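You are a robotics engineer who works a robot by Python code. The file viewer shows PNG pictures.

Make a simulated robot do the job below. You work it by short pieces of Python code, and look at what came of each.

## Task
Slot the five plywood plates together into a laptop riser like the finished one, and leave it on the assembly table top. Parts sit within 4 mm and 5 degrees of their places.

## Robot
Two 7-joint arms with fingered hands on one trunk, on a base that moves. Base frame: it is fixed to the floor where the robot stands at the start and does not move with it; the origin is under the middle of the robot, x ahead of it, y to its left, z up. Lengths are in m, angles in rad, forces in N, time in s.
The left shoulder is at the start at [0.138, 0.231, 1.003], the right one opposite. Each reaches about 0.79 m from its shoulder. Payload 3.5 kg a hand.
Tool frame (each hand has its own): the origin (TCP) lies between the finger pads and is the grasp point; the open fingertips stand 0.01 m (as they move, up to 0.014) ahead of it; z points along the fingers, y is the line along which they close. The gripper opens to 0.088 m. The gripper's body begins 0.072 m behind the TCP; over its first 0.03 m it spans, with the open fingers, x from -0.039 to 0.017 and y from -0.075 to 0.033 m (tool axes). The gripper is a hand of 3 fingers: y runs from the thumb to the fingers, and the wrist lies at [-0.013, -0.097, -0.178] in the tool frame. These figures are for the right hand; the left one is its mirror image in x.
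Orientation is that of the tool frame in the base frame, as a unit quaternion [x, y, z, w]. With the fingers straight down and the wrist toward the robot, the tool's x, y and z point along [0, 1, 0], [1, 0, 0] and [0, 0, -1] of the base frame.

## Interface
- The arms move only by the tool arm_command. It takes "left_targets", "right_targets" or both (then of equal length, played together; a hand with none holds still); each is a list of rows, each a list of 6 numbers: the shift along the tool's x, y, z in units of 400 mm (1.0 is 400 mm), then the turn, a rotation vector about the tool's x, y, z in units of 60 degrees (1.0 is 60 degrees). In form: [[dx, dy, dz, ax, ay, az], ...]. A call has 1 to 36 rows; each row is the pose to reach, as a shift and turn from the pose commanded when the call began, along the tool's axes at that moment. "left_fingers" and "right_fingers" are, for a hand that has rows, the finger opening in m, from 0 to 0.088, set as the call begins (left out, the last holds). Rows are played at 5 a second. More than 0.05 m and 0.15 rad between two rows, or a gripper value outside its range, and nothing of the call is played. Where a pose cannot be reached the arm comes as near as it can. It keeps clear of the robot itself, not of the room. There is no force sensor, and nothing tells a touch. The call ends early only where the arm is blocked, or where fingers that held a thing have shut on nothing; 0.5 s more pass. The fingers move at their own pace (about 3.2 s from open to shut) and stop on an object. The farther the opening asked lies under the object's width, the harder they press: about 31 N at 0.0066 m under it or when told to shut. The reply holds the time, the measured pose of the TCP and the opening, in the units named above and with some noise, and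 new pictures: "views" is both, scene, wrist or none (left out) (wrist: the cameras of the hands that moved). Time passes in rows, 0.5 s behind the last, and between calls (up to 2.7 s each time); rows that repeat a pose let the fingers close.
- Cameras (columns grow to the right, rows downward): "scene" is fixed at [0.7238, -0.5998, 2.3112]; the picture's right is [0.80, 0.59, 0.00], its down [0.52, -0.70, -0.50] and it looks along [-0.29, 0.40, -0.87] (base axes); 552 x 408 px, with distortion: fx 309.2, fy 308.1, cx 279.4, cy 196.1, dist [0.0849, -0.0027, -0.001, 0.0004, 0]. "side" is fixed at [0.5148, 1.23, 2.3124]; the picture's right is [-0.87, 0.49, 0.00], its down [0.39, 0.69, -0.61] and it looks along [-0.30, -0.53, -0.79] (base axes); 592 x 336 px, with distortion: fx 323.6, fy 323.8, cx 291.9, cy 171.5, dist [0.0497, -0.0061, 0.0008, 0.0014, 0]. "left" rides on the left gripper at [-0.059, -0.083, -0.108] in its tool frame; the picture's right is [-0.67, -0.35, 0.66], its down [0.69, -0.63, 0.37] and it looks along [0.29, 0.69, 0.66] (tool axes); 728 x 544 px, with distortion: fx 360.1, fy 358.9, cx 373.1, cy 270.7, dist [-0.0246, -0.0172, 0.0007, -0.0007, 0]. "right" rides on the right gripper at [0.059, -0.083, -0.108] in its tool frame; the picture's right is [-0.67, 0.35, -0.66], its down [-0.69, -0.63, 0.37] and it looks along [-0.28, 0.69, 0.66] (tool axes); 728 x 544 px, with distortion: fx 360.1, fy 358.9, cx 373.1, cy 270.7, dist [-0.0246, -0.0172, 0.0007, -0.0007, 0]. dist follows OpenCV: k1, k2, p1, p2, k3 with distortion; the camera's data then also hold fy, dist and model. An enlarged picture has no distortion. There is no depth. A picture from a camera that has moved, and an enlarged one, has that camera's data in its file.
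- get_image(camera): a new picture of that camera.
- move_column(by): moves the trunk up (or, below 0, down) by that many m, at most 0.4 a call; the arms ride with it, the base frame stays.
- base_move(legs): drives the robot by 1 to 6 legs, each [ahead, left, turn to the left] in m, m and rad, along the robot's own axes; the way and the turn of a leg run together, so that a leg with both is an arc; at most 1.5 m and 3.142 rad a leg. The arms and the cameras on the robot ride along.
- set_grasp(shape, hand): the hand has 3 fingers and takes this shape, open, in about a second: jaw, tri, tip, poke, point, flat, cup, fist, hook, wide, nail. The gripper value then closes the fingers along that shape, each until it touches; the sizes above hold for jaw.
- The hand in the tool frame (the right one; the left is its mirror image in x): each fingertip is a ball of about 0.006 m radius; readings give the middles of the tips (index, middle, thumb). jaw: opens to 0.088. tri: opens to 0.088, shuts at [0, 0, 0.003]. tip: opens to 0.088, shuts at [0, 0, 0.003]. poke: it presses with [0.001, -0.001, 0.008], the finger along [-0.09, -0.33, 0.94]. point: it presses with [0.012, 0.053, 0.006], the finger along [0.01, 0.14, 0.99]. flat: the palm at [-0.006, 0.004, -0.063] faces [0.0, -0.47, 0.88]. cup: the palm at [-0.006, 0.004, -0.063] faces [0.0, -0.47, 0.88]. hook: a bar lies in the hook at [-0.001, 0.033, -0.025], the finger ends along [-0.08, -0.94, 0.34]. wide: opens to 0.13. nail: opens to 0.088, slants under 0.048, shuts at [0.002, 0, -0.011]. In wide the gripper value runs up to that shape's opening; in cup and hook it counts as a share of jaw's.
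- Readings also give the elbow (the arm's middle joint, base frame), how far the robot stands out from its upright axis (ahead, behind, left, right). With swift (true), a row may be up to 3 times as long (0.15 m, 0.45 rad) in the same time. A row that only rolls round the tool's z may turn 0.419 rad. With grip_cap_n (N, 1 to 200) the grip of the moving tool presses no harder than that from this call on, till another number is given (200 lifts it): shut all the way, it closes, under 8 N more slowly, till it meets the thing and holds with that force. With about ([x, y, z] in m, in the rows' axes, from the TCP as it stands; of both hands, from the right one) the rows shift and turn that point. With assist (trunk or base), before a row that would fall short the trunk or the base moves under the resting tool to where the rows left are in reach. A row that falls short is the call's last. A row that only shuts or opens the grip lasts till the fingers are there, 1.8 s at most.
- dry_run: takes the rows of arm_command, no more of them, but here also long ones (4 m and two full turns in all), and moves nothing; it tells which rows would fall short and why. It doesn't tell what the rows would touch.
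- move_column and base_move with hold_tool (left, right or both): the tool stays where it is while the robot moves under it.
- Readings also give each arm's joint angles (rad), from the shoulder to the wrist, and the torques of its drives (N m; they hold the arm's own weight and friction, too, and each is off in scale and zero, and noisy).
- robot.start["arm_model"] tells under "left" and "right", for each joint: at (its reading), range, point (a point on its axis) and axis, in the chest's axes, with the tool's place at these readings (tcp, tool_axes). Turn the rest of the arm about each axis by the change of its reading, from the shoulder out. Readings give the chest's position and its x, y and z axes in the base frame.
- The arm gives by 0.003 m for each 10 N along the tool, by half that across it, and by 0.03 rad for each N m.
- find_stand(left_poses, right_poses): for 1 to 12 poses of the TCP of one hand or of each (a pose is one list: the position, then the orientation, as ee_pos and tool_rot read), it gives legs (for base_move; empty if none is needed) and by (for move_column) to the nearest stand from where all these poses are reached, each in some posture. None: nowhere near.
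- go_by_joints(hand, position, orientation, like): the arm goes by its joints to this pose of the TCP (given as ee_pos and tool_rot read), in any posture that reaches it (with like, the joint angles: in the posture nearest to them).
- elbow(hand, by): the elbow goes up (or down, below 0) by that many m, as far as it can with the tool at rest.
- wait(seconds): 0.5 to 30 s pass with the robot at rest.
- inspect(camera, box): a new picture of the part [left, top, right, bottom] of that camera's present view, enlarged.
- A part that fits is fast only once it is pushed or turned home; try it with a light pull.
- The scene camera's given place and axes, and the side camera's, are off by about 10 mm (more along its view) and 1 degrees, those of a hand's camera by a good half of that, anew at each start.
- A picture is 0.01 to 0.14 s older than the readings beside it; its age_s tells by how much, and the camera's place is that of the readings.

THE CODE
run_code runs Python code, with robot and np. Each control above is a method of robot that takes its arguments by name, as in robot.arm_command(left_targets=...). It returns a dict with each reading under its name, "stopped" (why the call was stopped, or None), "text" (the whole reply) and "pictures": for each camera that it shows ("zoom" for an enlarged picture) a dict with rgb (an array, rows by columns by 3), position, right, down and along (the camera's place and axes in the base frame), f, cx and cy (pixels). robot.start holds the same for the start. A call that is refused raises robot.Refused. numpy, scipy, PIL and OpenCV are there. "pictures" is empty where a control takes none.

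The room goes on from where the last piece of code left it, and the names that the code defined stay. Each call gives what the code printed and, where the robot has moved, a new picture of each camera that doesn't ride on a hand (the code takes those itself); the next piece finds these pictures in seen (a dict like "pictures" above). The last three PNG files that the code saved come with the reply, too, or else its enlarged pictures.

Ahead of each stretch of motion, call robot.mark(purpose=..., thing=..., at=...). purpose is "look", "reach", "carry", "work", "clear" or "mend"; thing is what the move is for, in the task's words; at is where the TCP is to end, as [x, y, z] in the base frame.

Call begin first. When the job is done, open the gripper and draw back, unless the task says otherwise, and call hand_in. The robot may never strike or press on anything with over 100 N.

Request:
begin()

```text
The code runs in /workdir/runs/start0.
time_s: 0.0
left_ee_pos: [0.5311, 0.1793, 1.0765]
left_tool_rot: [0.708, 0.707, 0.0, -0.001]
left_grip_width: 0.0876
left_shape: jaw
left_fingertips: [[-0.0045, 0.0485, 0.0023], [0.0088, 0.0501, 0.0029], [0.0001, -0.0496, 0.001]]
left_joint angles: [2.185, 1.318, -0.998, 1.901, 2.292, -2.143, 1.826]
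left_joint torques: [10.75, 1.32, 5.31, -2.45, -0.42, -0.05, -0.01]
left_elbow: [0.3274, 0.43, 1.1263]
right_ee_pos: [0.4853, -0.2827, 1.0908]
right_tool_rot: [0.707, 0.707, 0.0, -0.001]
right_grip_width: 0.0874
right_shape: jaw
right_fingertips: [[0.0051, 0.0485, 0.0021], [-0.0092, 0.0502, 0.003], [0.0009, -0.0503, 0.0016]]
right_joint angles: [2.075, 1.66, -0.843, 1.986, -2.182, 2.135, -3.009]
right_joint torques: [7.36, 0.58, 3.97, -1.78, -0.27, -0.33, 0.06]
right_elbow: [0.2456, -0.4944, 1.1104]
trunk travel left (down, up): [-0.087, 0.367]
robot x, y, heading: [-0.0018, -0.0011, 0.001]
stands out: [0.595, 0.243, 0.497, 0.559]
chest position: [0.0778, -0.0007, 0.9934]
chest axes: [[0.9366, 0.0001, -0.3503], [0.0, 1.0, 0.0004], [0.3503, -0.0003, 0.9366]]
at 0 s; pictures: scene, side
```

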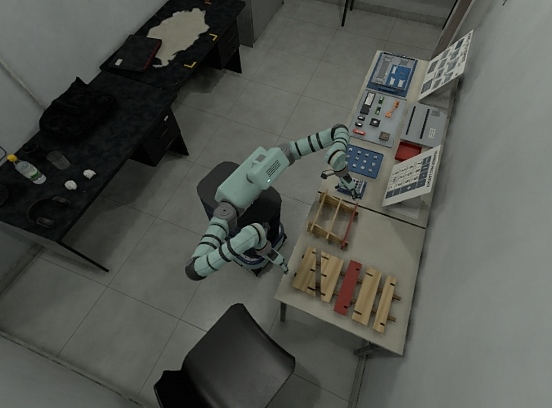

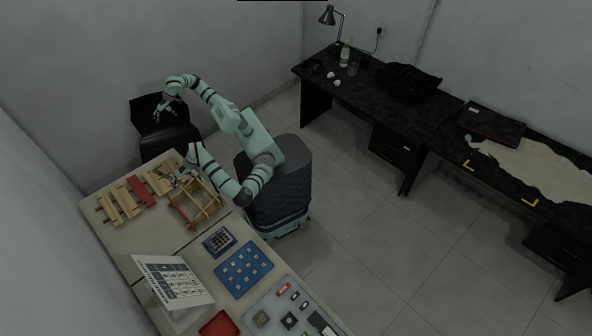

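```python
from PIL import Image
import cv2, json
print(robot.start.keys())
print(robot.start['text'])
print(robot.start['arm_model'])
def save(p,name):
    Image.fromarray(p['rgb']).save(name)
a=robot.inspect(camera='scene',box=[280,235,410,345]); print(a['text']); za=a['pictures']['zoom']; save(za,'a.png')
b=robot.inspect(camera='scene',box=[295,180,375,260]); zb=b['pictures']['zoom']; save(zb,'b.png')
c=robot.inspect(camera='side',box=[85,150,235,250]); zc=c['pictures']['zoom']; save(zc,'c.png')
print({k:v for k,v in za.items() if k!='rgb'}, za['rgb'].shape)
```

```text
dict_keys(['stopped', 'text', 'time_s', 'left_ee_pos', 'left_tool_rot', 'left_grip_width', 'left_shape', 'left_fingertips', 'left_joint angles', 'left_joint torques', 'left_elbow', 'right_ee_pos', 'right_tool_rot', 'right_grip_width', 'right_shape', 'right_fingertips', 'right_joint angles', 'right_joint torques', 'right_elbow', 'trunk travel left (down, up)', 'robot x, y, heading', 'stands out', 'chest position', 'chest axes', 'pictures', 'arm_model'])
time_s: 0.0
left_ee_pos: [0.5311, 0.1793, 1.0765]
left_tool_rot: [0.708, 0.707, 0.0, -0.001]
left_grip_width: 0.0876
left_shape: jaw
left_fingertips: [[-0.0045, 0.0485, 0.0023], [0.0088, 0.0501, 0.0029], [0.0001, -0.0496, 0.001]]
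left_joint angles: [2.185, 1.318, -0.998, 1.901, 2.292, -2.143, 1.826]
left_joint torques: [10.75, 1.32, 5.31, -2.45, -0.42, -0.05, -0.01]
left_elbow: [0.3274, 0.43, 1.1263]
right_ee_pos: [0.4853, -0.2827, 1.0908]
right_tool_rot: [0.707, 0.707, 0.0, -0.001]
right_grip_width: 0.0874
right_shape: jaw
right_fingertips: [[0.0051, 0.0485, 0.0021], [-0.0092, 0.0502, 0.003], [0.0009, -0.0503, 0.0016]]
right_joint angles: [2.075, 1.66, -0.843, 1.986, -2.182, 2.135, -3.009]
right_joint torques: [7.36, 0.58, 3.97, -1.78, -0.27, -0.33, 0.06]
right_elbow: [0.2456, -0.4944, 1.1104]
trunk travel left (down, up): [-0.087, 0.367]
robot x, y, heading: [-0.0018, -0.0011, 0.001]
stands out: [0.595, 0.243, 0.497, 0.559]
chest position: [0.0778, -0.0007, 0.9934]
chest axes: [[0.9366, 0.0001, -0.3503], [0.0, 1.0, 0.0004], [0.3503, -0.0003, 0.9366]]
{'left': {'at': [2.18585, 1.31737, -0.9985, 1.90154, 2.29109, -2.14257, 1.82649], 'range': [[-1.15192, 2.96706], [-0.40143, 2.56563], [-2.56563, 2.56563], [0.03491, 2.51327], [-2.86234, 2.86234], [-2.86234, 2.86234], [-3.00197, 3.00197]], 'point': [[0.0354, 0.1734, 0.0], [0.0515, 0.2315, 0.0301], [0.0901, 0.2968, 0.0791], [0.1879, 0.4298, 0.2134], [0.2126, 0.3634, 0.278], [0.235, 0.1937, 0.3702], [0.2815, 0.1937, 0.3408]], 'axis': [[0.0012, -0.9554, -0.2952], [-0.5804, -0.241, 0.7778], [-0.4271, -0.7232, -0.5428], [0.8634, -0.1479, -0.4823], [-0.1153, 0.8729, -0.4741], [-0.8705, 0.2185, -0.4411], [-0.8453, 0.0003, 0.5343]], 'slides': [False, False, False, False, False, False, False], 'tcp': [0.3885, 0.1809, 0.2381], 'tool_axes': [[-0.0001, 1.0, -0.0008], [0.9354, 0.0004, 0.3535], [0.3535, -0.0007, -0.9354]]}, 'right': {'at': [2.07467, 1.65946, -0.84317, 1.98636, -2.18149, 2.13384, -3.00947], 'range': [[-1.15192, 2.96706], [-0.40143, 2.56563], [-2.56563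, 2.56563], [0.03491, 2.51327], [-2.86234, 2.86234], [-2.86234, 2.86234], [-3.00197, 3.00197]], 'point': [[0.0353, -0.1727, 0.0001], [0.0527, -0.2313, 0.0284], [0.0691, -0.313, 0.0634], [0.1165, -0.4912, 0.1694], [0.1446, -0.4411, 0.2462], [0.1863, -0.2943, 0.3667], [0.2328, -0.2943, 0.3373]], 'axis': [[-0.0014, -0.9552, 0.2958], [0.4864, -0.2591, -0.8344], [0.1819, -0.904, 0.3868], [-0.9316, -0.0326, 0.362], [0.2144, 0.755, 0.6197], [0.3616, 0.8584, -0.3638], [0.8451, 0.0001, -0.5347]], 'slides': [False, False, False, False, False, False, False], 'tcp': [0.3397, -0.2816, 0.2345], 'tool_axes': [[-0.0001, 1.0, 0.0], [0.9356, 0.0, 0.3531], [0.3531, 0.0001, -0.9356]]}}
3.79 times; it has an f, cx and cy of its own
{'position': array([ 0.7238, -0.5998,  2.3112]), 'right': array([0.8046, 0.5938, 0.    ]), 'down': array([ 0.5154, -0.6984, -0.4967]), 'along': array([-0.2949,  0.3996, -0.8679]), 'f': 1172.4, 'cx': 31.1, 'cy': -146.0, 'age_s': 0.052} (411, 552, 3)
at 0 s; pictures: a.png, b.png, c.png
```

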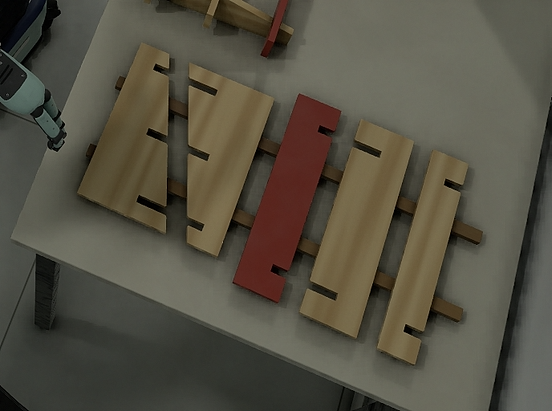

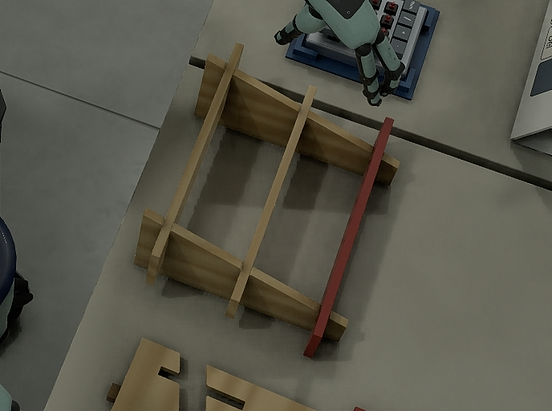

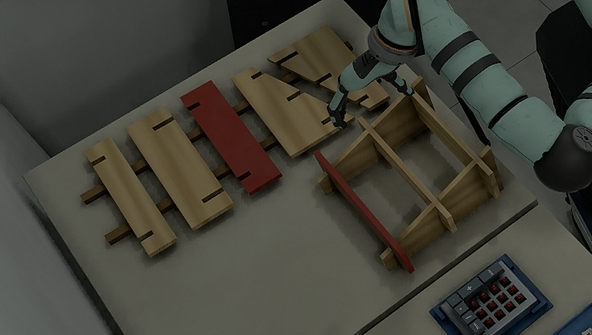

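```python
L0=robot.get_image(camera='left')['pictures']['left']; R0=robot.get_image(camera='right')['pictures']['right']
save(L0,'a.png'); save(R0,'b.png')
for p in (L0,R0): print({k:v for k,v in p.items() if k!='rgb'})
S0=robot.start['pictures']['scene']; D0=robot.start['pictures']['side']
for p in (S0,D0): print({k:v for k,v in p.items() if k!='rgb'})
Image.fromarray(S0['rgb']).resize((1656,1224),Image.LANCZOS).save('c.png')
```

```text
{'position': array([0.4474, 0.1217, 1.1842]), 'right': array([-0.3504, -0.6694, -0.655 ]), 'down': array([-0.6291,  0.6864, -0.3649]), 'along': array([ 0.6939,  0.2842, -0.6616]), 'f': 360.1, 'cx': 373.1, 'cy': 270.7, 'fy': 358.9, 'dist': array([-0.0246, -0.0172,  0.0007, -0.0007,  0.    ]), 'model': 'radial', 'age_s': 0.029}
{'position': array([ 0.4012, -0.2237,  1.1983]), 'right': array([ 0.3489, -0.6695,  0.6557]), 'down': array([-0.6305, -0.6854, -0.3643]), 'along': array([ 0.6934, -0.2863, -0.6612]), 'f': 360.1, 'cx': 373.1, 'cy': 270.7, 'fy': 358.9, 'dist': array([-0.0246, -0.0172,  0.0007, -0.0007,  0.    ]), 'model': 'radial', 'age_s': 0.021}
{'position': array([ 0.7238, -0.5998,  2.3112]), 'right': array([0.8046, 0.5938, 0.    ]), 'down': array([ 0.5154, -0.6984, -0.4967]), 'along': array([-0.2949,  0.3996, -0.8679]), 'f': 309.2, 'cx': 279.4, 'cy': 196.1, 'fy': 308.1, 'dist': array([ 0.0849, -0.0027, -0.001 ,  0.0004,  0.    ]), 'model': 'radial', 'age_s': 0.052}
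{'position': array([0.5148, 1.23  , 2.3124]), 'right': array([-0.869 ,  0.4947,  0.    ]), 'down': array([ 0.3904,  0.6858, -0.6142]), 'along': array([-0.3039, -0.5338, -0.7891]), 'f': 323.6, 'cx': 291.9, 'cy': 171.5, 'fy': 323.8, 'dist': array([ 0.0497, -0.0061,  0.0008,  0.0014,  0.    ]), 'model': 'radial', 'age_s': 0.036}
at 0 s; pictures: a.png, b.png, c.png
```

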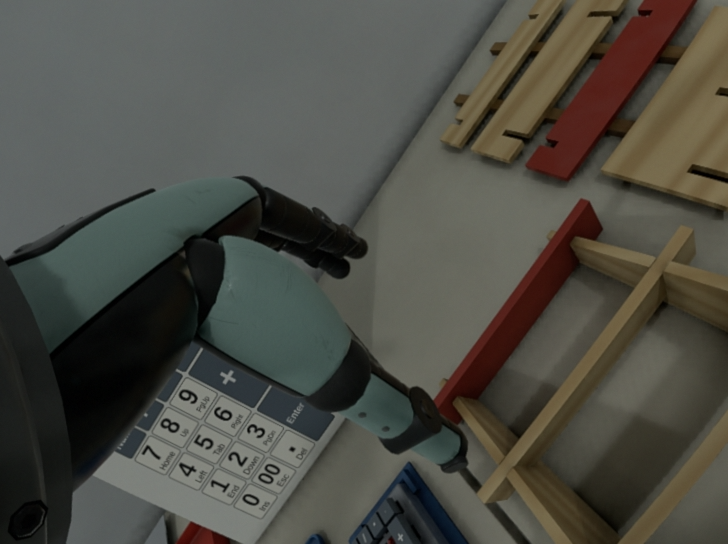

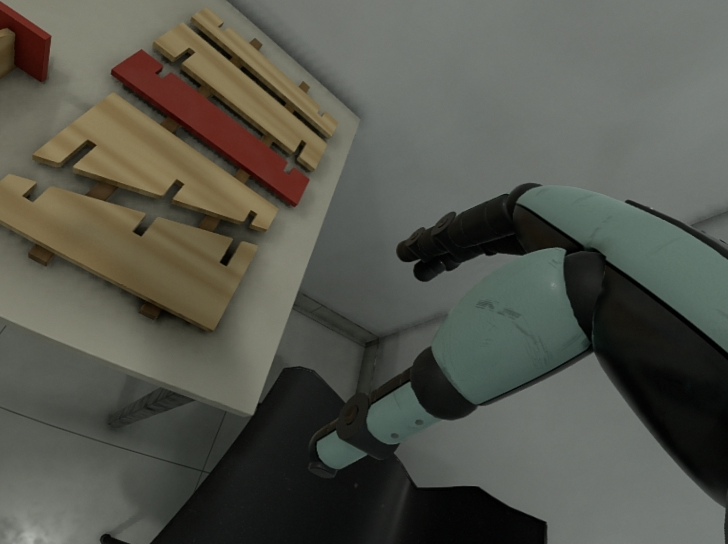

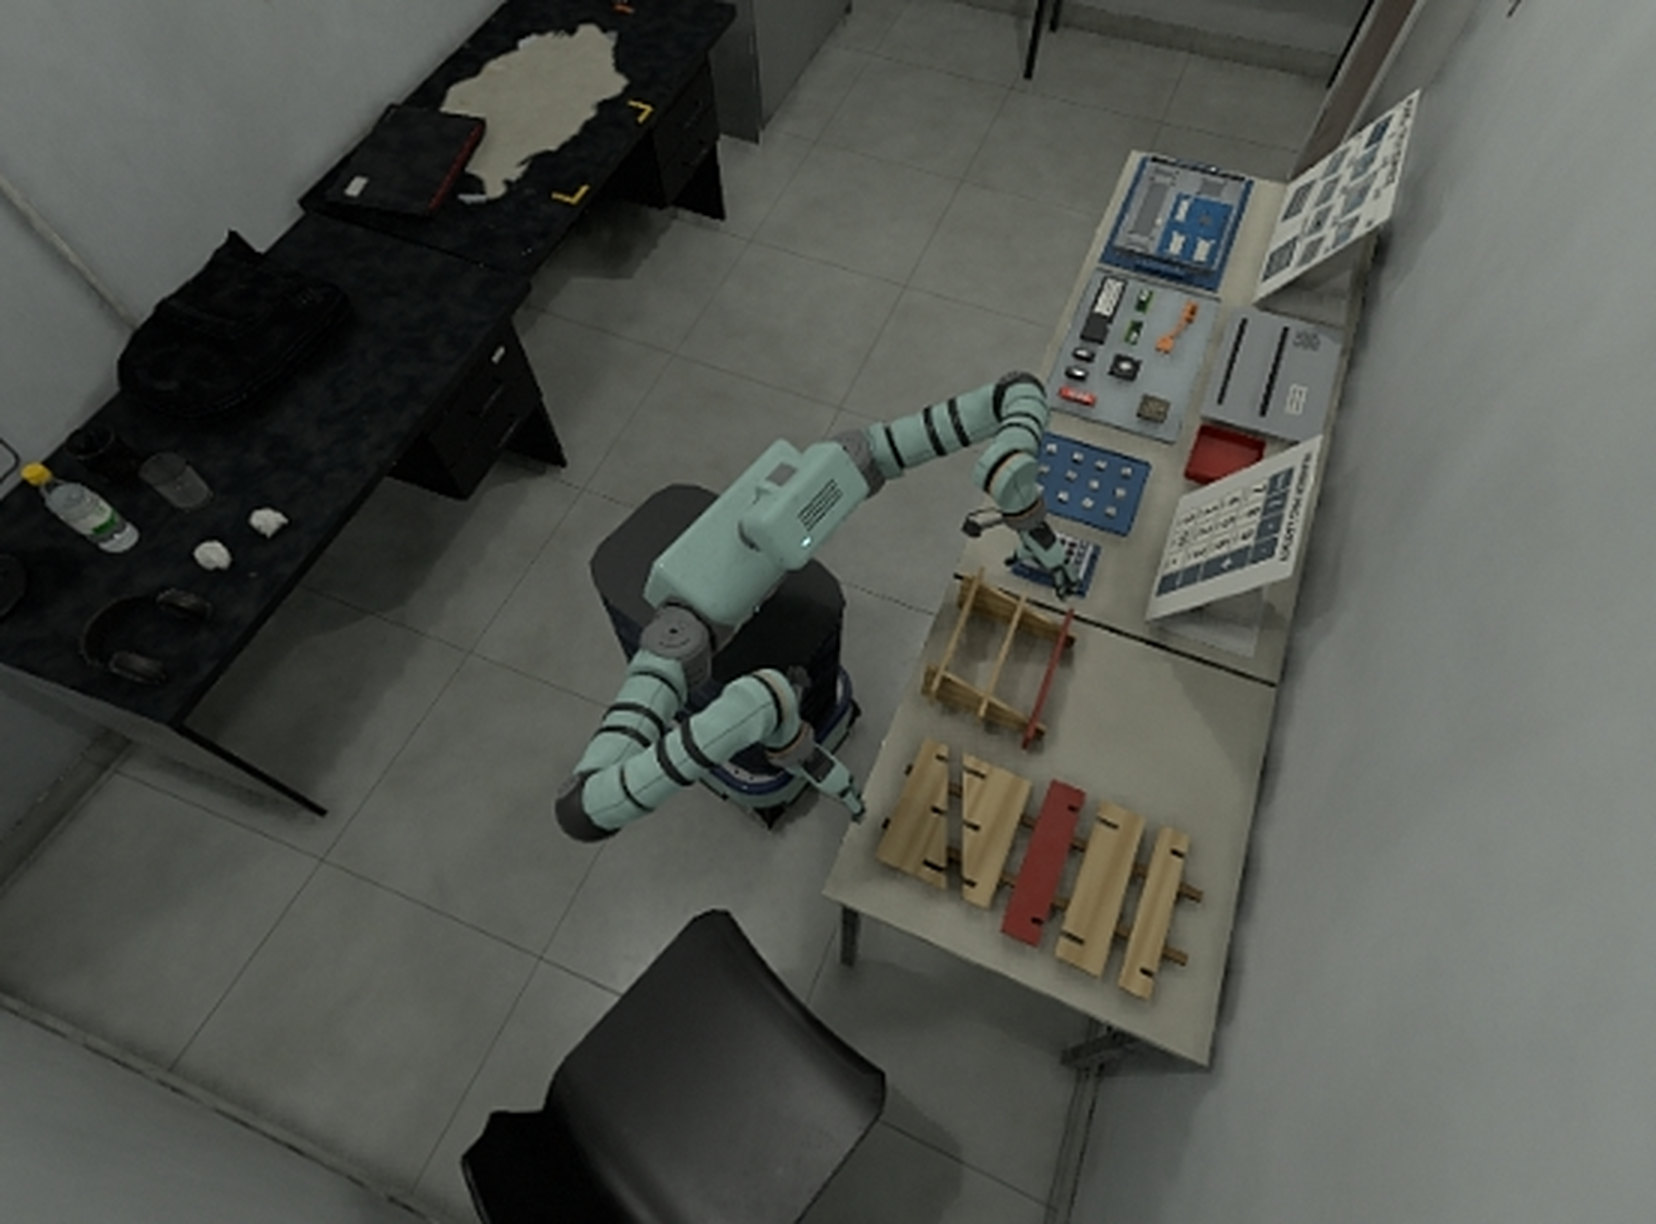

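```python
import time
BASEK={'scene':S0,'side':D0,'left':L0,'right':R0}
def mosaic(cam,box,k=6,ov=0.75):
    B=BASEK[cam]; H,W=B['rgb'].shape[:2]
    tw,th=W/k,H/k
    l,t,r,b=box
    nx=max(1,int(np.ceil((r-l-tw)/(tw*ov)))+1); ny=max(1,int(np.ceil((b-t-th)/(th*ov)))+1)
    xs=np.linspace(l,max(l,r-tw),nx); ys=np.linspace(t,max(t,b-th),ny)
    F=B['f']*k; CX=(B['cx']-l)*k; CY=(B['cy']-t)*k
    OW,OH=int((r-l)*k),int((b-t)*k)
    acc=np.zeros((OH,OW,3),np.float32); ws=np.zeros((OH,OW),np.float32)
    P=[];A=[]
    for y in ys:
        for x in xs:
            bx=[int(round(x)),int(round(y)),min(W,int(round(x+tw))),min(H,int(round(y+th)))]
            z=robot.inspect(camera=cam,box=bx)['pictures']['zoom']
            s=F/z['f']
            M=np.array([[s,0,CX-s*z['cx']],[0,s,CY-s*z['cy']]])
            h,w=z['rgb'].shape[:2]
            wt=np.minimum.outer(np.minimum(np.arange(h),np.arange(h)[::-1]),np.minimum(np.arange(w),np.arange(w)[::-1])).astype(np.float32)
            wt=np.clip(wt,0,40)
            im=cv2.warpAffine(z['rgb'].astype(np.float32),M,(OW,OH),flags=cv2.INTER_CUBIC)
            ww=cv2.warpAffine(wt,M,(OW,OH))
            acc+=im*ww[...,None]; ws+=ww
            P.append(z['position']);A.append([z['right'],z['down'],z['along']])
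    img=np.clip(acc/np.maximum(ws,1e-6)[...,None],0,255).astype(np.uint8)
    A=np.mean(A,0); u,_,vt=np.linalg.svd(A); A=u@vt
    return dict(rgb=img,position=np.mean(P,0),right=A[0],down=A[1],along=A[2],f=F,cx=CX,cy=CY,cam=cam)
def bright(im,g=1.6): return np.clip(im.astype(float)*g,0,255).astype(np.uint8)
def save(p,name,g=1.5):
    Image.fromarray(bright(p['rgb'] if isinstance(p,dict) else p,g)).save(name)
t0=time.time()
MS=mosaic('scene',[265,175,440,365]); print(time.time()-t0)
MD=mosaic('side',[70,140,245,295]); print(time.time()-t0)
save(MS,'a.png'); save(MD,'b.png')
print(robot.get_image(camera='side')['text'])
```

```text
13.815832614898682
26.895572423934937
taken
at 0 s; pictures: a.png, b.png
```

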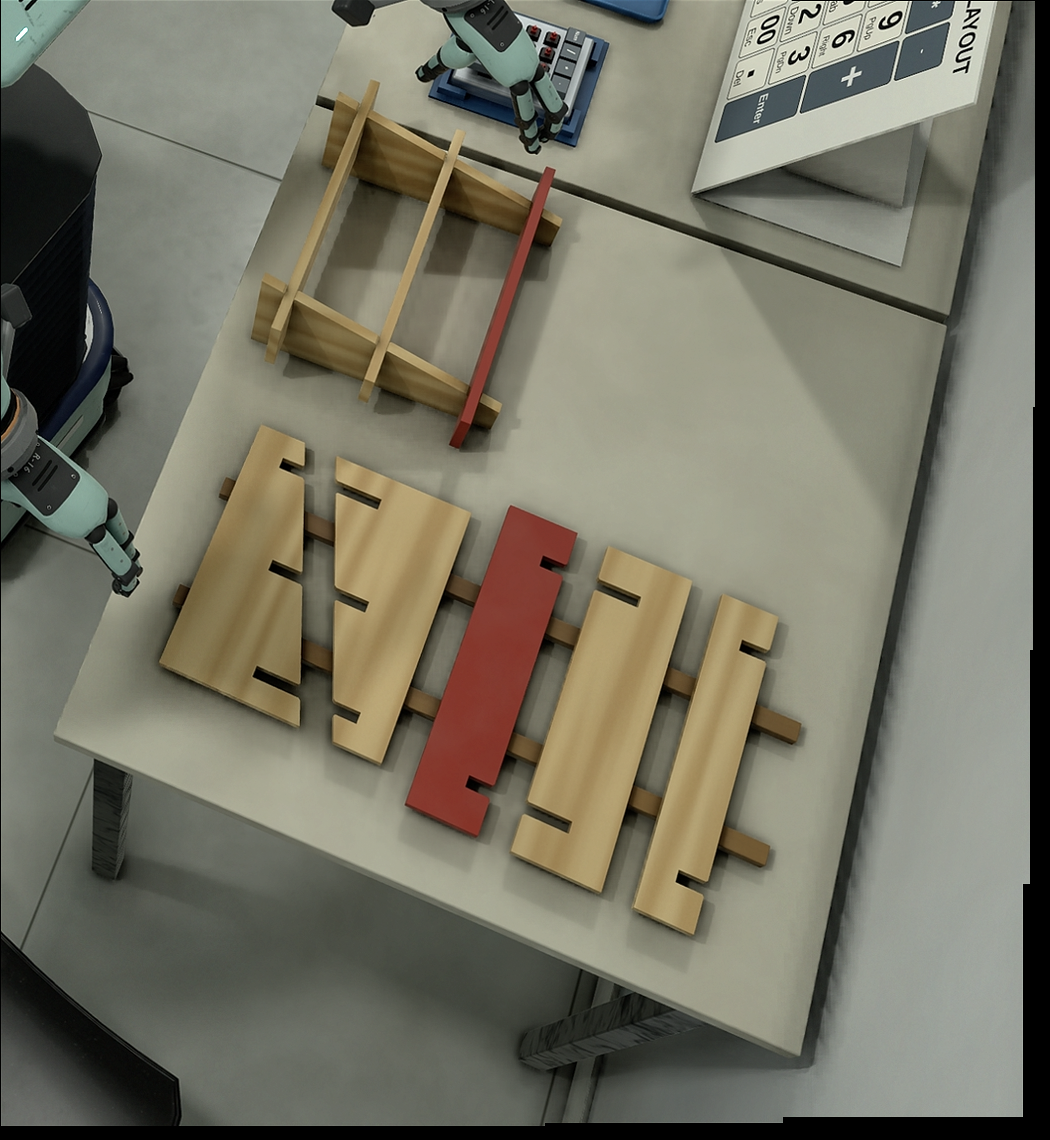

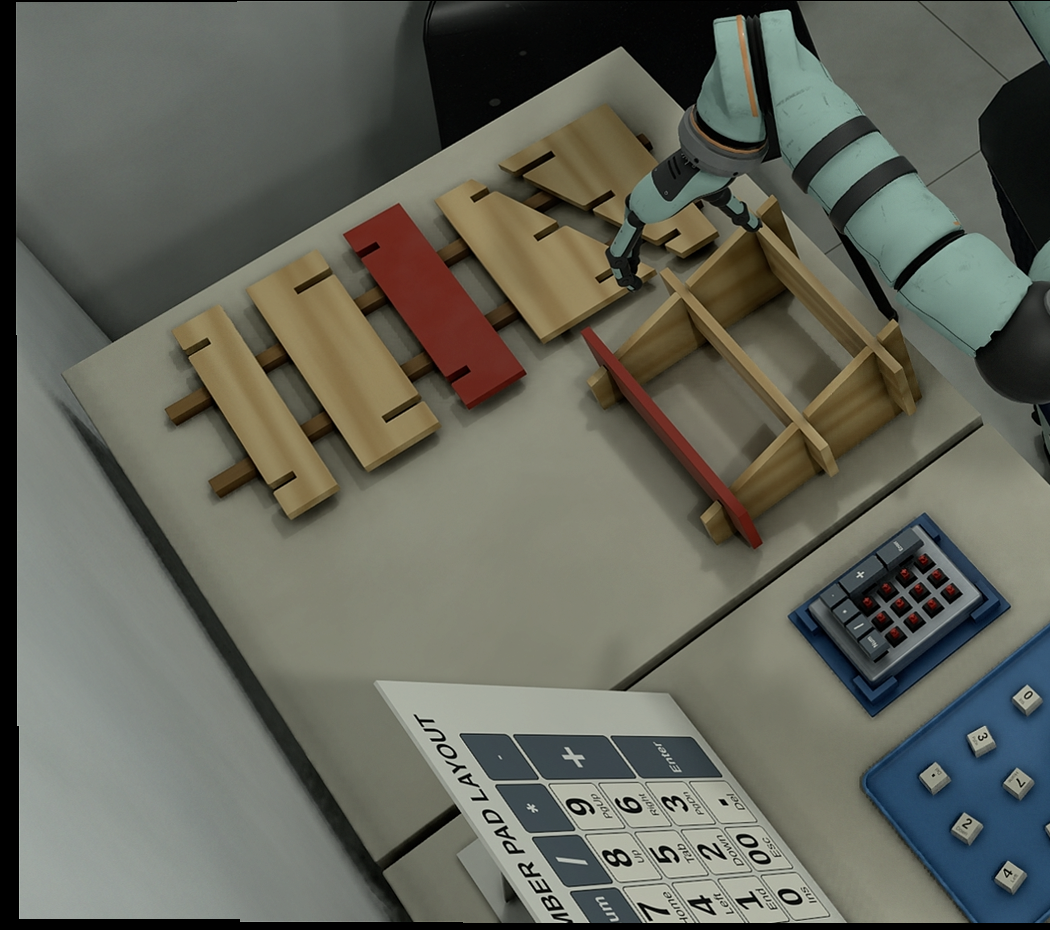

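```python
ML=mosaic('left',[400,0,728,544],k=3)
MR=mosaic('right',[0,0,380,440],k=3)
save(ML,'a.png',1.8); save(MR,'b.png',1.8)
for p in (ML,MR): print({k:v for k,v in p.items() if k!='rgb'})
```

```text
{'position': array([0.4474, 0.1217, 1.1842]), 'right': array([-0.3504135 , -0.66941725, -0.65505032]), 'down': array([-0.6290714 ,  0.68637372, -0.36491135]), 'along': array([ 0.69388728,  0.28420356, -0.66162587]), 'f': 1080.3000000000002, 'cx': -80.69999999999993, 'cy': 812.0999999999999, 'cam': 'left'}
{'position': array([ 0.4012, -0.2237,  1.1983]), 'right': array([ 0.34890429, -0.66951644,  0.65575417]), 'down': array([-0.6304693 , -0.68539834, -0.36433168]), 'along': array([ 0.69337887, -0.28631599, -0.66124799]), 'f': 1080.3000000000002, 'cx': 1119.3000000000002, 'cy': 812.0999999999999, 'cam': 'right'}
at 0 s; pictures: a.png, b.png
```

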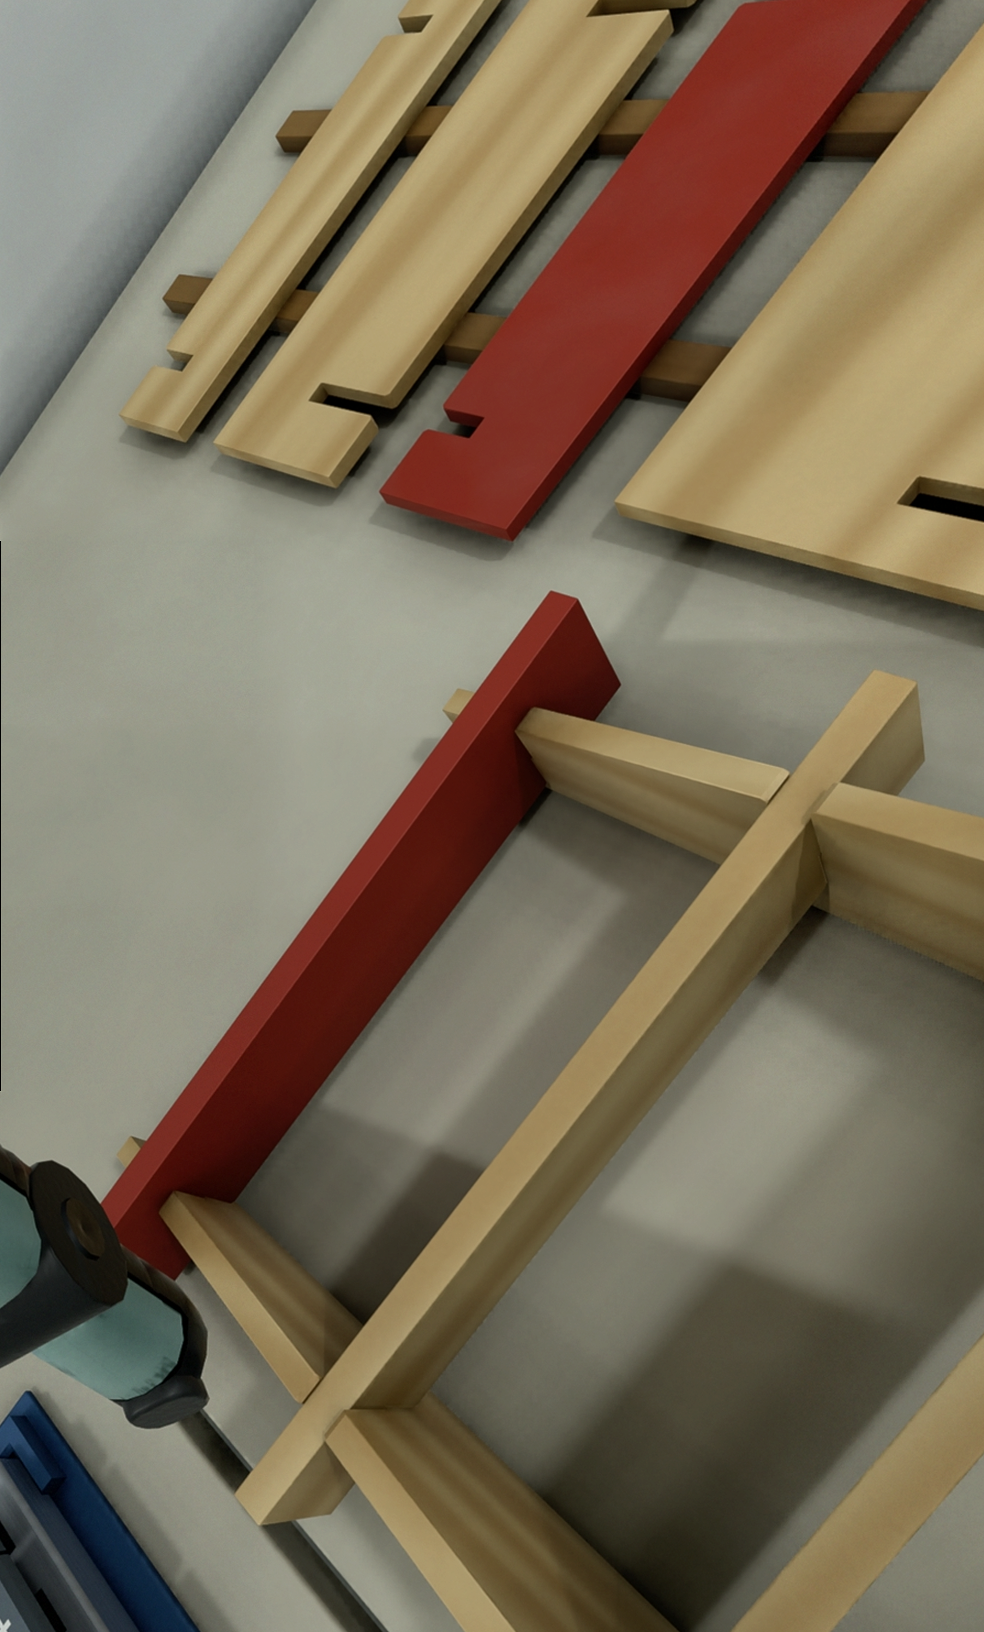

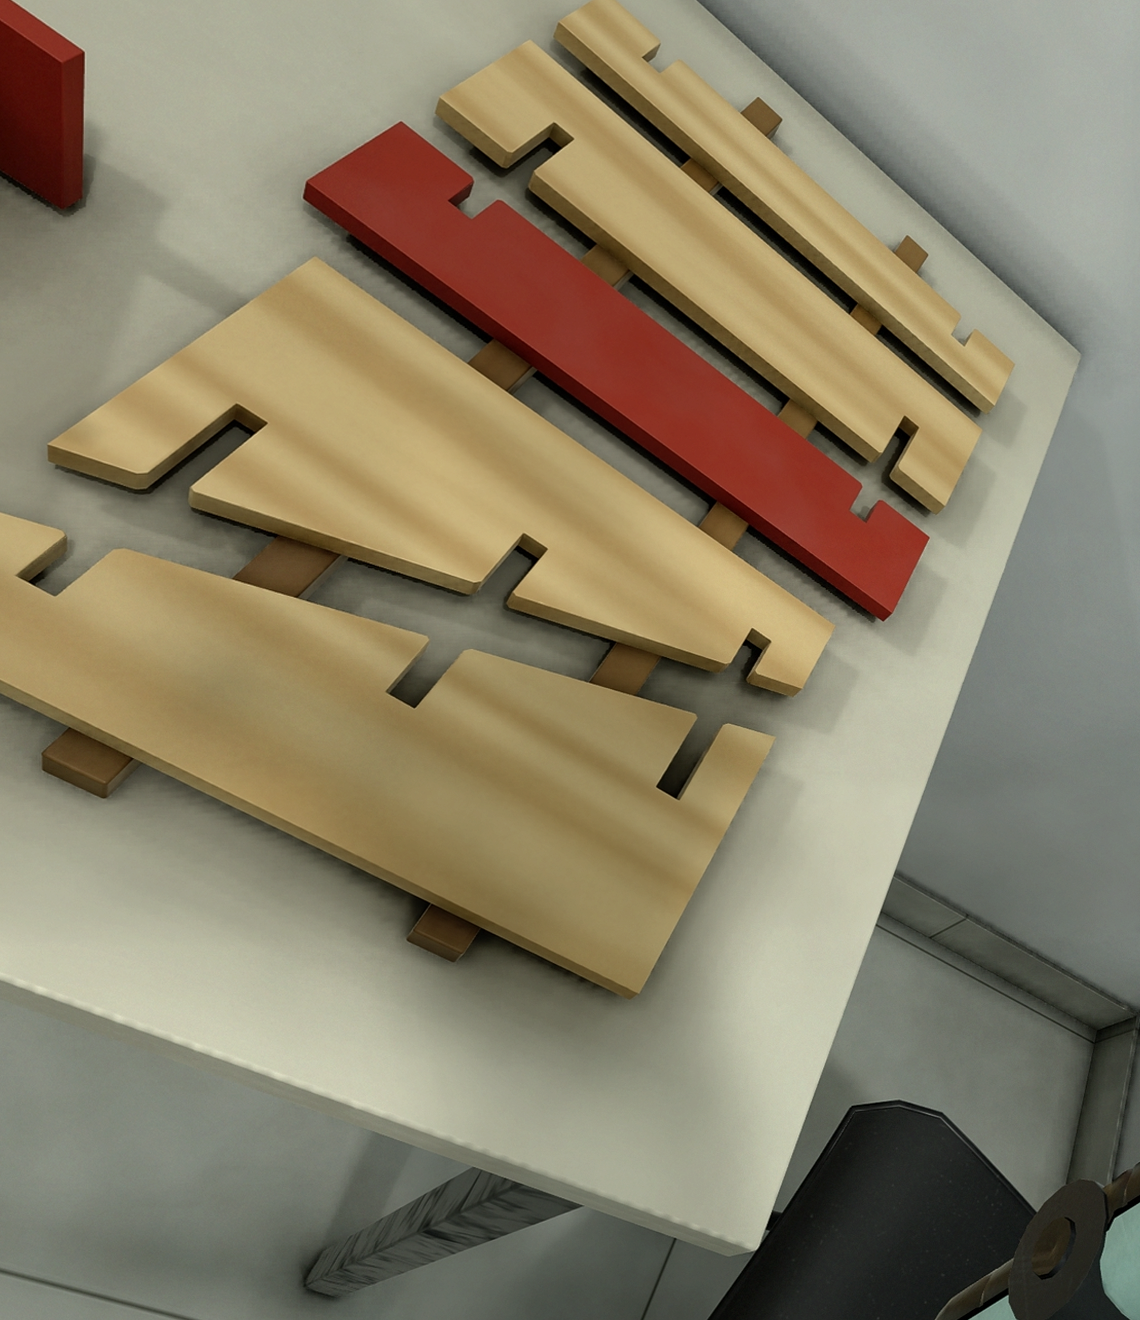

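```python
from scipy.optimize import least_squares
from scipy.spatial.transform import Rotation as Rot, Slerp
np.set_printoptions(precision=4,suppress=True,linewidth=160)
def camR(p): return np.array([p['right'],p['down'],p['along']])
def proj(p,X):
    X=np.atleast_2d(X); q=(X-p['position'])@camR(p).T
    return np.c_[p['f']*q[:,0]/q[:,2]+p['cx'],p['f']*q[:,1]/q[:,2]+p['cy']]
def ray(p,uv):
    d=np.array([(uv[0]-p['cx'])/p['f'],(uv[1]-p['cy'])/p['f'],1])@camR(p); return d/np.linalg.norm(d)
def onz(p,uv,z):
    d=ray(p,uv); return p['position']+d*(z-p['position'][2])/d[2]
def adj(p,c):
    # c: shift (cam axes), rotvec (cam axes)
    R=camR(p); q=dict(p); q['position']=p['position']+c[:3]@R
    R2=Rot.from_rotvec(c[3:6]).as_matrix().T@R
    q['right'],q['down'],q['along']=R2; return q
def tri(obs):
    A=np.zeros((3,3));b=np.zeros(3)
    for p,uv in obs:
        d=ray(p,uv);M=np.eye(3)-np.outer(d,d);A+=M;b+=M@p['position']
    return np.linalg.solve(A,b)
OBS={'S':dict(Alb=(262,425),Alt=(306,442),Ahb=(159,661),Aht=(300,722),Bht=(337,457),Bhb=(471,513),Blb=(381,762),Blt=(332,741),
 Rpn=(511,505),Rpf=(577,533),Rmf=(478,834),Rmn=(405,802),Wpn=(609,546),Wpf=(692,581),Wmf=(601,890),Wmn=(511,850),Npn=(722,593),Npf=(778,616),Nmf=(694,933),Nmn=(633,906),
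 Tmn=(54,735),Tmf=(800,1055),Tpf=(946,325),Tpn=(316,105),Frmn=(460,421),Frmf=(470,424)),
'D':dict(Ahb=(607,104),Aht=(499,165),Alt=(683,254),Alb=(718,234),Blb=(436,198),Blt=(472,179),Bhb=(543,338),Bht=(655,270),Rmn=(399,203),Rmf=(343,234),Rpf=(469,404),Rpn=(526,371),
 Wmn=(316,249),Wmf=(246,287),Wpf=(368,466),Wpn=(439,423),Nmn=(219,304),Nmf=(172,330),Npf=(291,514),Npn=(339,485),Tmn=(622,46),Tmf=(62,374),Tpf=(378,862),Tpn=(982,420),Frmf=(582,331),Frmn=(590,327)),
'R':dict(Ahb=(638,992),Aht=(774,737),Bht=(48,445),Bhb=(316,257),Blb=(835,627),Blt=(799,688),Rpn=(305,183),Rpf=(401,121),Rmf=(929,538),Rmn=(888,613),Wpn=(439,97),Wpf=(529,40),Wmf=(981,430),Wmn=(943,505),Npn=(558,23),Nmn=(991,402),Nmf=(1015,364),Tmf=(1081,353),Tmn=(757,1250),Frmf=(84,51),Frmn=(63,63)),
'L':dict(Bhb=(615,501),Rpf=(380,491),Rpn=(509,528),Wpf=(214,444),Wpn=(331,476),Npf=(120,414),Npn=(182,431),Frmf=(551,591),Frmn=(577,598))}
CAM={'S':MS,'D':MD,'R':MR,'L':ML}; keys=list(CAM)
names=sorted({n for o in OBS.values() for n in o})
X0=np.array([tri([(CAM[k],OBS[k][n]) for k in keys if n in OBS[k]]) for n in names])
def res(x):
    C=x[:24].reshape(4,6);X=x[24:].reshape(-1,3);r=[]
    for i,k in enumerate(keys):
        p=adj(CAM[k],C[i])
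        for n,uv in OBS[k].items(): r+=list((proj(p,X[names.index(n)])[0]-uv)/(3 if n[0]=='T' else 1)/(1 if k in 'SD' else 1.5))
        s=1 if k in 'SD' else .55
        r+=list(C[i]/np.array([.006,.006,.012,.01,.01,.01])/s)
    zs=[X[j,2] for j,n in enumerate(names) if n[0] in 'ABRWN']; r+=list((np.array(zs)-np.mean(zs))/.0003)
    zs=[X[j,2] for j,n in enumerate(names) if n[0] in 'T']; r+=list((np.array(zs)-np.mean(zs))/.0003)
    return np.array(r)
s=least_squares(res,np.r_[np.zeros(24),X0.ravel()],x_scale=0.01)
C=s.x[:24].reshape(4,6);X=s.x[24:].reshape(-1,3);print(C,np.sqrt(np.mean(s.fun**2)))
PT=dict(zip(names,X))
for n,x0 in zip(names,X0): print(n,PT[n],x0)
CC={'scene':C[0],'side':C[1],'right':C[2],'left':C[3]}
```

```text
[[ 0.0078  0.0012 -0.0034  0.0086 -0.0057 -0.0138]
 [-0.0135 -0.0069 -0.0179  0.0027 -0.0075 -0.0097]
 [-0.0035  0.0036 -0.0023 -0.0045 -0.0058 -0.0013]
 [-0.0011  0.0017 -0.0044 -0.0006 -0.0027  0.0011]] 0.650830031337864
Ahb [ 0.552  -0.2601  0.8228] [ 0.5464 -0.2627  0.8046]
Aht [ 0.668  -0.2328  0.8228] [ 0.6621 -0.2351  0.8123]
Alb [ 0.5041 -0.0455  0.8226] [ 0.4907 -0.048   0.7863]
Alt [ 0.5419 -0.0365  0.8228] [ 0.5291 -0.0395  0.7889]
Bhb [ 0.6858 -0.0049  0.8228] [ 0.6831 -0.0069  0.816 ]
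Bht [ 0.5698 -0.0312  0.8227] [ 0.5665 -0.0308  0.8076]
Blb [ 0.734  -0.2192  0.8229] [ 0.7271 -0.2222  0.8156]
Blt [ 0.6957 -0.2274  0.8227] [ 0.6897 -0.2304  0.8126]
Frmf [0.6471 0.0418 0.8686] [0.645  0.0404 0.8611]
Frmn [0.6394 0.0397 0.8681] [0.6374 0.0384 0.86  ]
Nmf [ 0.9856 -0.1818  0.8228] [ 0.9766 -0.1876  0.8192]
Nmn [ 0.9412 -0.1911  0.8228] [ 0.9326 -0.1963  0.8184]
Npf [0.927  0.0713 0.8228] [0.9222 0.0657 0.8092]
Npn [0.883  0.0605 0.8226] [0.8791 0.0567 0.8178]
Rmf [ 0.822  -0.2192  0.8228] [ 0.8144 -0.2231  0.8167]
Rmn [ 0.7653 -0.2317  0.8227] [ 0.7586 -0.2352  0.8145]
Rpf [0.764  0.0336 0.8228] [0.7607 0.0308 0.8175]
Rpn [0.708  0.0207 0.8226] [0.7061 0.019  0.8148]
Tmf [ 1.0902 -0.2015  0.8009] [ 1.0806 -0.2082  0.798 ]
Tmn [ 0.5162 -0.3528  0.8009] [ 0.5096 -0.3577  0.7797]
Tpf [0.9313 0.4069 0.801 ] [0.9294 0.4003 0.7704]
Tpn [0.3589 0.2595 0.8009] [0.3482 0.2625 0.7664]
Wmf [ 0.9159 -0.1976  0.8229] [ 0.9072 -0.2025  0.8192]
Wmn [ 0.8481 -0.2131  0.8228] [ 0.8404 -0.2173  0.8169]
Wpf [0.8581 0.0553 0.8227] [0.854  0.0515 0.8185]
Wpn [0.7905 0.0396 0.8227] [0.7876 0.0367 0.8168]
at 0 s; pictures: none, as the robot has not moved
```

```python
cS,cD,cR,cL=[adj(CAM[k],C[i]) for i,k in enumerate(keys)]
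d=PT['Tpn']-PT['Tmn']+PT['Tpf']-PT['Tmf']; TH=np.arctan2(-d[0],d[1]); d=PT['Tmf']-PT['Tmn']+PT['Tpf']-PT['Tpn']; TH=(TH+np.arctan2(d[1],d[0]))/2; print(np.degrees(TH))
RT=Rot.from_euler('z',TH).as_matrix(); OT=np.r_[PT['Tmn'][:2],0]
def t2b(p): return np.asarray(p)@RT.T+OT
def b2t(p): return (np.asarray(p)-OT)@RT
for n in names: print(n,b2t(PT[n]))
for n,a,b in [('sign low corner',(692,191),(668,693)),('sign top corner',(976,104),(375,682)),('F high top -v',(263,277),(773,196)),('F high top +v',(339,93),(896,325)),('F low top -v',(500,412),(586,379)),('F low top +v',(564,217),(705,525)),('F N -v',(362,386),(666,271)),('F N +v',(461,131),(822,446)),('F W +v',(374,81),(898,370)),('kbd',(574,143),(789,616))]:
    x=tri([(cS,a),(cD,b)]); print(n,b2t(x),proj(cS,x)-a)
m1=mosaic('scene',[180,135,320,290],k=6); m2=mosaic('side',[190,85,330,250],k=6)
save(m1,'a.png',2.2); save(m2,'b.png',2.2)
```

```text
14.563974612673768
Ahb [0.058  0.0807 0.8228]
Aht [0.177  0.078  0.8228]
Alb [0.0655 0.3004 0.8226]
Alt [0.1043 0.2996 0.8228]
Bhb [0.2516 0.294  0.8228]
Bht [0.1327 0.2978 0.8227]
Blb [0.2444 0.0745 0.8229]
Blt [0.2052 0.0762 0.8227]
Frmf [0.2259 0.349  0.8686]
Frmn [0.2179 0.3489 0.8681]
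Nmf [0.4973 0.0474 0.8228]
Nmn [0.4519 0.0496 0.8228]
Npf [0.5042 0.3072 0.8228]
Npn [0.4589 0.3078 0.8226]
Rmf [0.3295 0.0524 0.8228]
Rmn [0.2715 0.0545 0.8227]
Rpf [0.3369 0.3116 0.8228]
Rpn [0.2795 0.3132 0.8226]
Tmf [0.5936 0.0021 0.8009]
Tmn [0.     0.     0.8009]
Tpf [0.5927 0.6308 0.801 ]
Tpn [0.0017 0.6321 0.8009]
Wmf [0.4259 0.0497 0.8229]
Wmn [0.3563 0.0518 0.8228]
Wpf [0.4335 0.309  0.8227]
Wpn [0.3641 0.3108 0.8227]
sign low corner [0.3519 0.671  0.8119] [[0.7107 0.3227]]
sign top corner [0.504  0.6695 1.0682] [[0.4798 0.1615]]
F high top -v [0.028  0.3817 0.9241] [[1.0548 0.643 ]]
F high top +v [0.0291 0.5757 0.9232] [[1.6504 0.9962]]
F low top -v [0.2471 0.3789 0.8457] [[0.1407 0.0743]]
F low top +v [0.2485 0.5795 0.8451] [[1.0504 0.5295]]
F N -v [0.1342 0.3448 0.871 ] [[1.4876 0.8495]]
F N +v [0.1382 0.6064 0.8814] [[1.0678 0.5877]]
F W +v [0.0524 0.6072 0.9111] [[1.3824 0.8179]]
kbd [0.2394 0.6802 0.8091] [[1.5317 0.769 ]]
at 0 s; pictures: a.png, b.png
```

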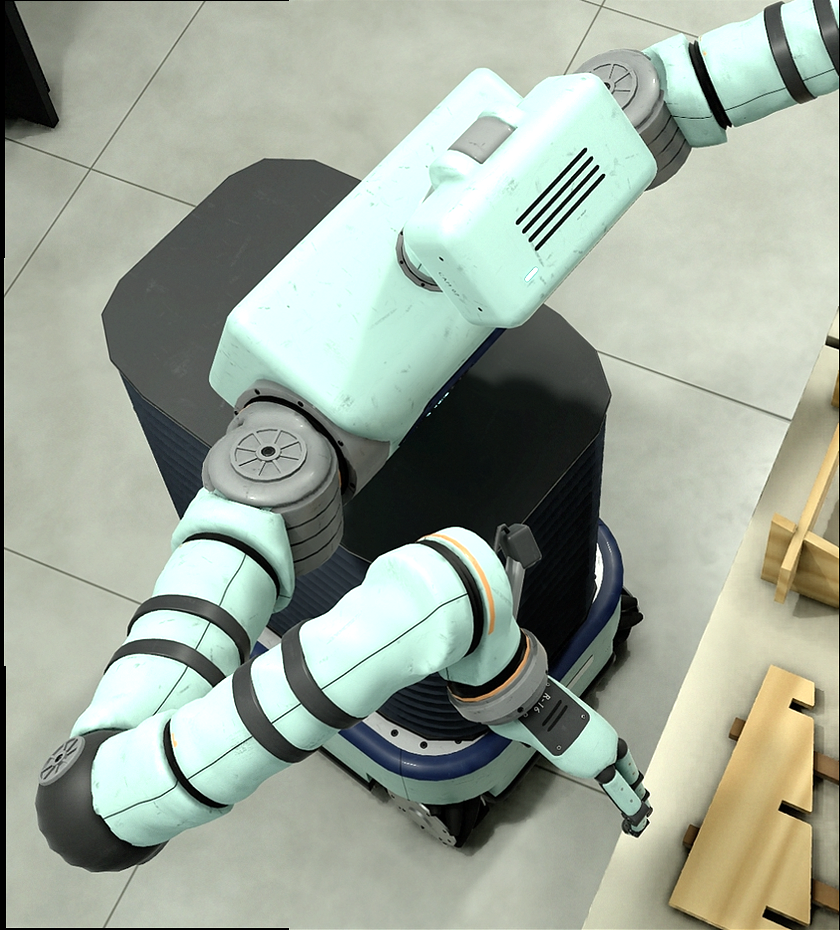

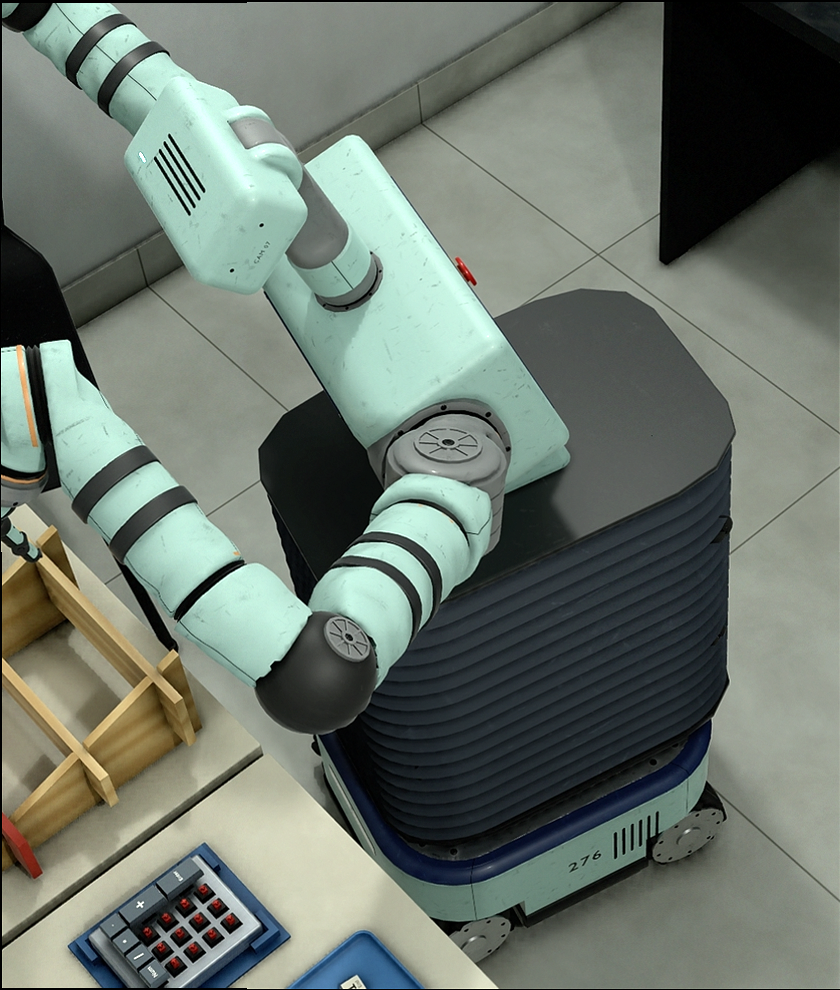

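```python
a1=adj(m1,CC['scene']);a2=adj(m2,CC['side'])
for n,a,b in [('rear right',(110,284),(627,292)),('rear right2',(102,317),(581,289)),('rear left',(265,158),(734,432))]:
    x=tri([(a1,a),(a2,b)]); print(n,x,proj(a1,x)-a)
zt=x[2]
for uv in [(610,400),(598,350),(560,315)]: print(onz(a1,uv,zt))
for uv in [(260,480),(258,450),(288,412)]: print(onz(a2,uv,zt))
print('robot in table frame',b2t([0,0,0]))
print('leg foot',b2t(onz(cS,(107,875),0)), 'chair',b2t(onz(cS,(180,1080),0.45)),b2t(onz(cS,(0,935),0.45)))
AM=robot.start['arm_model']
class Arm:
    def __init__(s,h):
        m=AM[h]; s.at=np.array(m['at']); s.rng=np.array(m['range']); s.p=np.array(m['point']); s.a=np.array(m['axis']); s.a/=np.linalg.norm(s.a,axis=1)[:,None]
        s.tcp=np.array(m['tcp']); u,_,vt=np.linalg.svd(np.array(m['tool_axes']).T); s.R=u@vt
        s.K=[np.array([[0,-a[2],a[1]],[a[2],0,-a[0]],[-a[1],a[0],0]]) for a in s.a]; s.K2=[k@k for k in s.K]
    def fk(s,q):
        R=np.eye(3);t=np.zeros(3);P=[];A=[]
        for i in range(7):
            P.append(R@s.p[i]+t);A.append(R@s.a[i])
            d=q[i]-s.at[i]; Ri=np.eye(3)+np.sin(d)*s.K[i]+(1-np.cos(d))*s.K2[i]
            t=R@(s.p[i]-Ri@s.p[i])+t; R=R@Ri
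        return R@s.tcp+t,R@s.R,np.array(P),np.array(A)
    def ik(s,p,R,q0,it=60,mg=0.02):
        q=np.array(q0,float)
        for k in range(it):
            x,Rc,P,A=s.fk(q); e=np.r_[p-x,0.3*Rot.from_matrix(R@Rc.T).as_rotvec()]
            if np.linalg.norm(e)<2e-4: break
            J=np.vstack([np.cross(A,x-P).T,0.3*A.T])
            w=np.ones(7)
            for _ in range(2):
                Jw=J*w; dq=w*(Jw.T@np.linalg.solve(Jw@Jw.T+1e-4*np.eye(6),e))
                hit=((q<=s.rng[:,0]+mg+1e-6)&(dq<0))|((q>=s.rng[:,1]-mg-1e-6)&(dq>0))
                if not hit.any(): break
                w[hit]=0
            n=np.abs(dq).max()
            q=np.clip(q+dq*min(1,0.3/max(n,1e-9)),s.rng[:,0]+mg,s.rng[:,1]-mg)
        return q,np.linalg.norm(e)
ARM={h:Arm(h) for h in ('left','right')}
st=robot.start
CH=np.array(st['chest position']);CA=np.array(st['chest axes']).T
for h in ARM:
    x,R,P,A=ARM[h].fk(st[h+'_joint angles']); print(CA@x+CH,st[h+'_ee_pos']); print(P@CA.T+CH); print((P[5:]-x)@R, A[6]@R)
```

```text
rear right [-0.2312 -0.1018  0.7899] [[4.9434 3.9556]]
rear right2 [-0.1982 -0.1343  0.7917] [[13.1013 10.1295]]
rear left [-0.2364  0.115   0.7639] [[0.7799 0.6508]]
[0.2191 0.1027 0.7639]
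[0.1763 0.1401 0.7639]
[0.1224 0.1493 0.7639]
[ 0.2307 -0.0671  0.7639]
[ 0.2167 -0.106   0.7639]
[ 0.1681 -0.1398  0.7639]
robot in table frame [-0.4109  0.4712  0.    ]
leg foot [0.0432 0.0316 0.    ] chair [ 0.1891 -0.1648  0.45  ] [-0.0083 -0.1176  0.45  ]
[0.5251 0.1805 1.0803] [0.5311, 0.1793, 1.0765]
[[0.111  0.1727 0.9811]
 [0.1366 0.2308 1.0036]
 [0.1899 0.2961 1.036 ]
 [0.3285 0.4292 1.1275]
 [0.3743 0.3629 1.1793]
 [0.4278 0.1933 1.2579]
 [0.461  0.1933 1.214 ]]
[[ 0.0127 -0.0969 -0.1778]
 [ 0.0127 -0.0638 -0.1339]] [-0.     -0.6018 -0.7986]
[ 0.478  -0.2826  1.0941] [0.4853, -0.2827, 1.0908]
[[ 0.1109 -0.1734  0.9811]
 [ 0.1371 -0.232   1.0015]
 [ 0.1647 -0.3137  1.0285]
 [ 0.2461 -0.492   1.1111]
 [ 0.2993 -0.442   1.1732]
 [ 0.3806 -0.2953  1.2717]
 [ 0.4139 -0.2953  1.2278]]
[[-0.0127 -0.0968 -0.1779]
 [-0.0127 -0.0637 -0.1339]] [0.     0.6018 0.7986]
at 0 s; pictures: none, as the robot has not moved
```

```python
def ortho(p,u0,u1,v0,v1,z,res=0.0005):
    us=np.arange(u0,u1,res);vs=np.arange(v1,v0,-res)
    U,V=np.meshgrid(us,vs); X=t2b(np.c_[U.ravel(),V.ravel(),np.full(U.size,z)])
    uv=proj(p,X).astype(np.float32)
    return cv2.remap(p['rgb'],uv[:,0].reshape(U.shape),uv[:,1].reshape(U.shape),cv2.INTER_CUBIC)
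def grid(im,u0,u1,v0,v1,res,step=0.02):
    im=bright(im,1.7).copy()
    for u in np.arange(np.ceil(u0/step)*step,u1,step):
        x=int(round((u-u0)/res)); cv2.line(im,(x,0),(x,12),(0,255,255),1); cv2.putText(im,'%d'%round(u*1000),(x+2,22),0,0.35,(0,255,255))
    for v in np.arange(np.ceil(v0/step)*step,v1,step):
        y=int(round((v1-v)/res)); cv2.line(im,(0,y),(12,y),(0,255,255),1); cv2.putText(im,'%d'%round(v*1000),(14,y+3),0,0.35,(0,255,255))
    return im
b=(0.04,0.36,0.04,0.32)
Image.fromarray(grid(ortho(cR,*b,0.8228,0.00025),*b,0.00025)).save('a.png')
b=(0.0,0.6,0.0,0.68)
Image.fromarray(grid(ortho(cS,*b,0.8228,0.0005),*b,0.0005)).save('b.png')
z=robot.inspect(camera='right',box=[100,160,221,251])['pictures']['zoom']; save(z,'c.png',1.8)
```

```text
at 0 s; pictures: a.png, b.png, c.png
```

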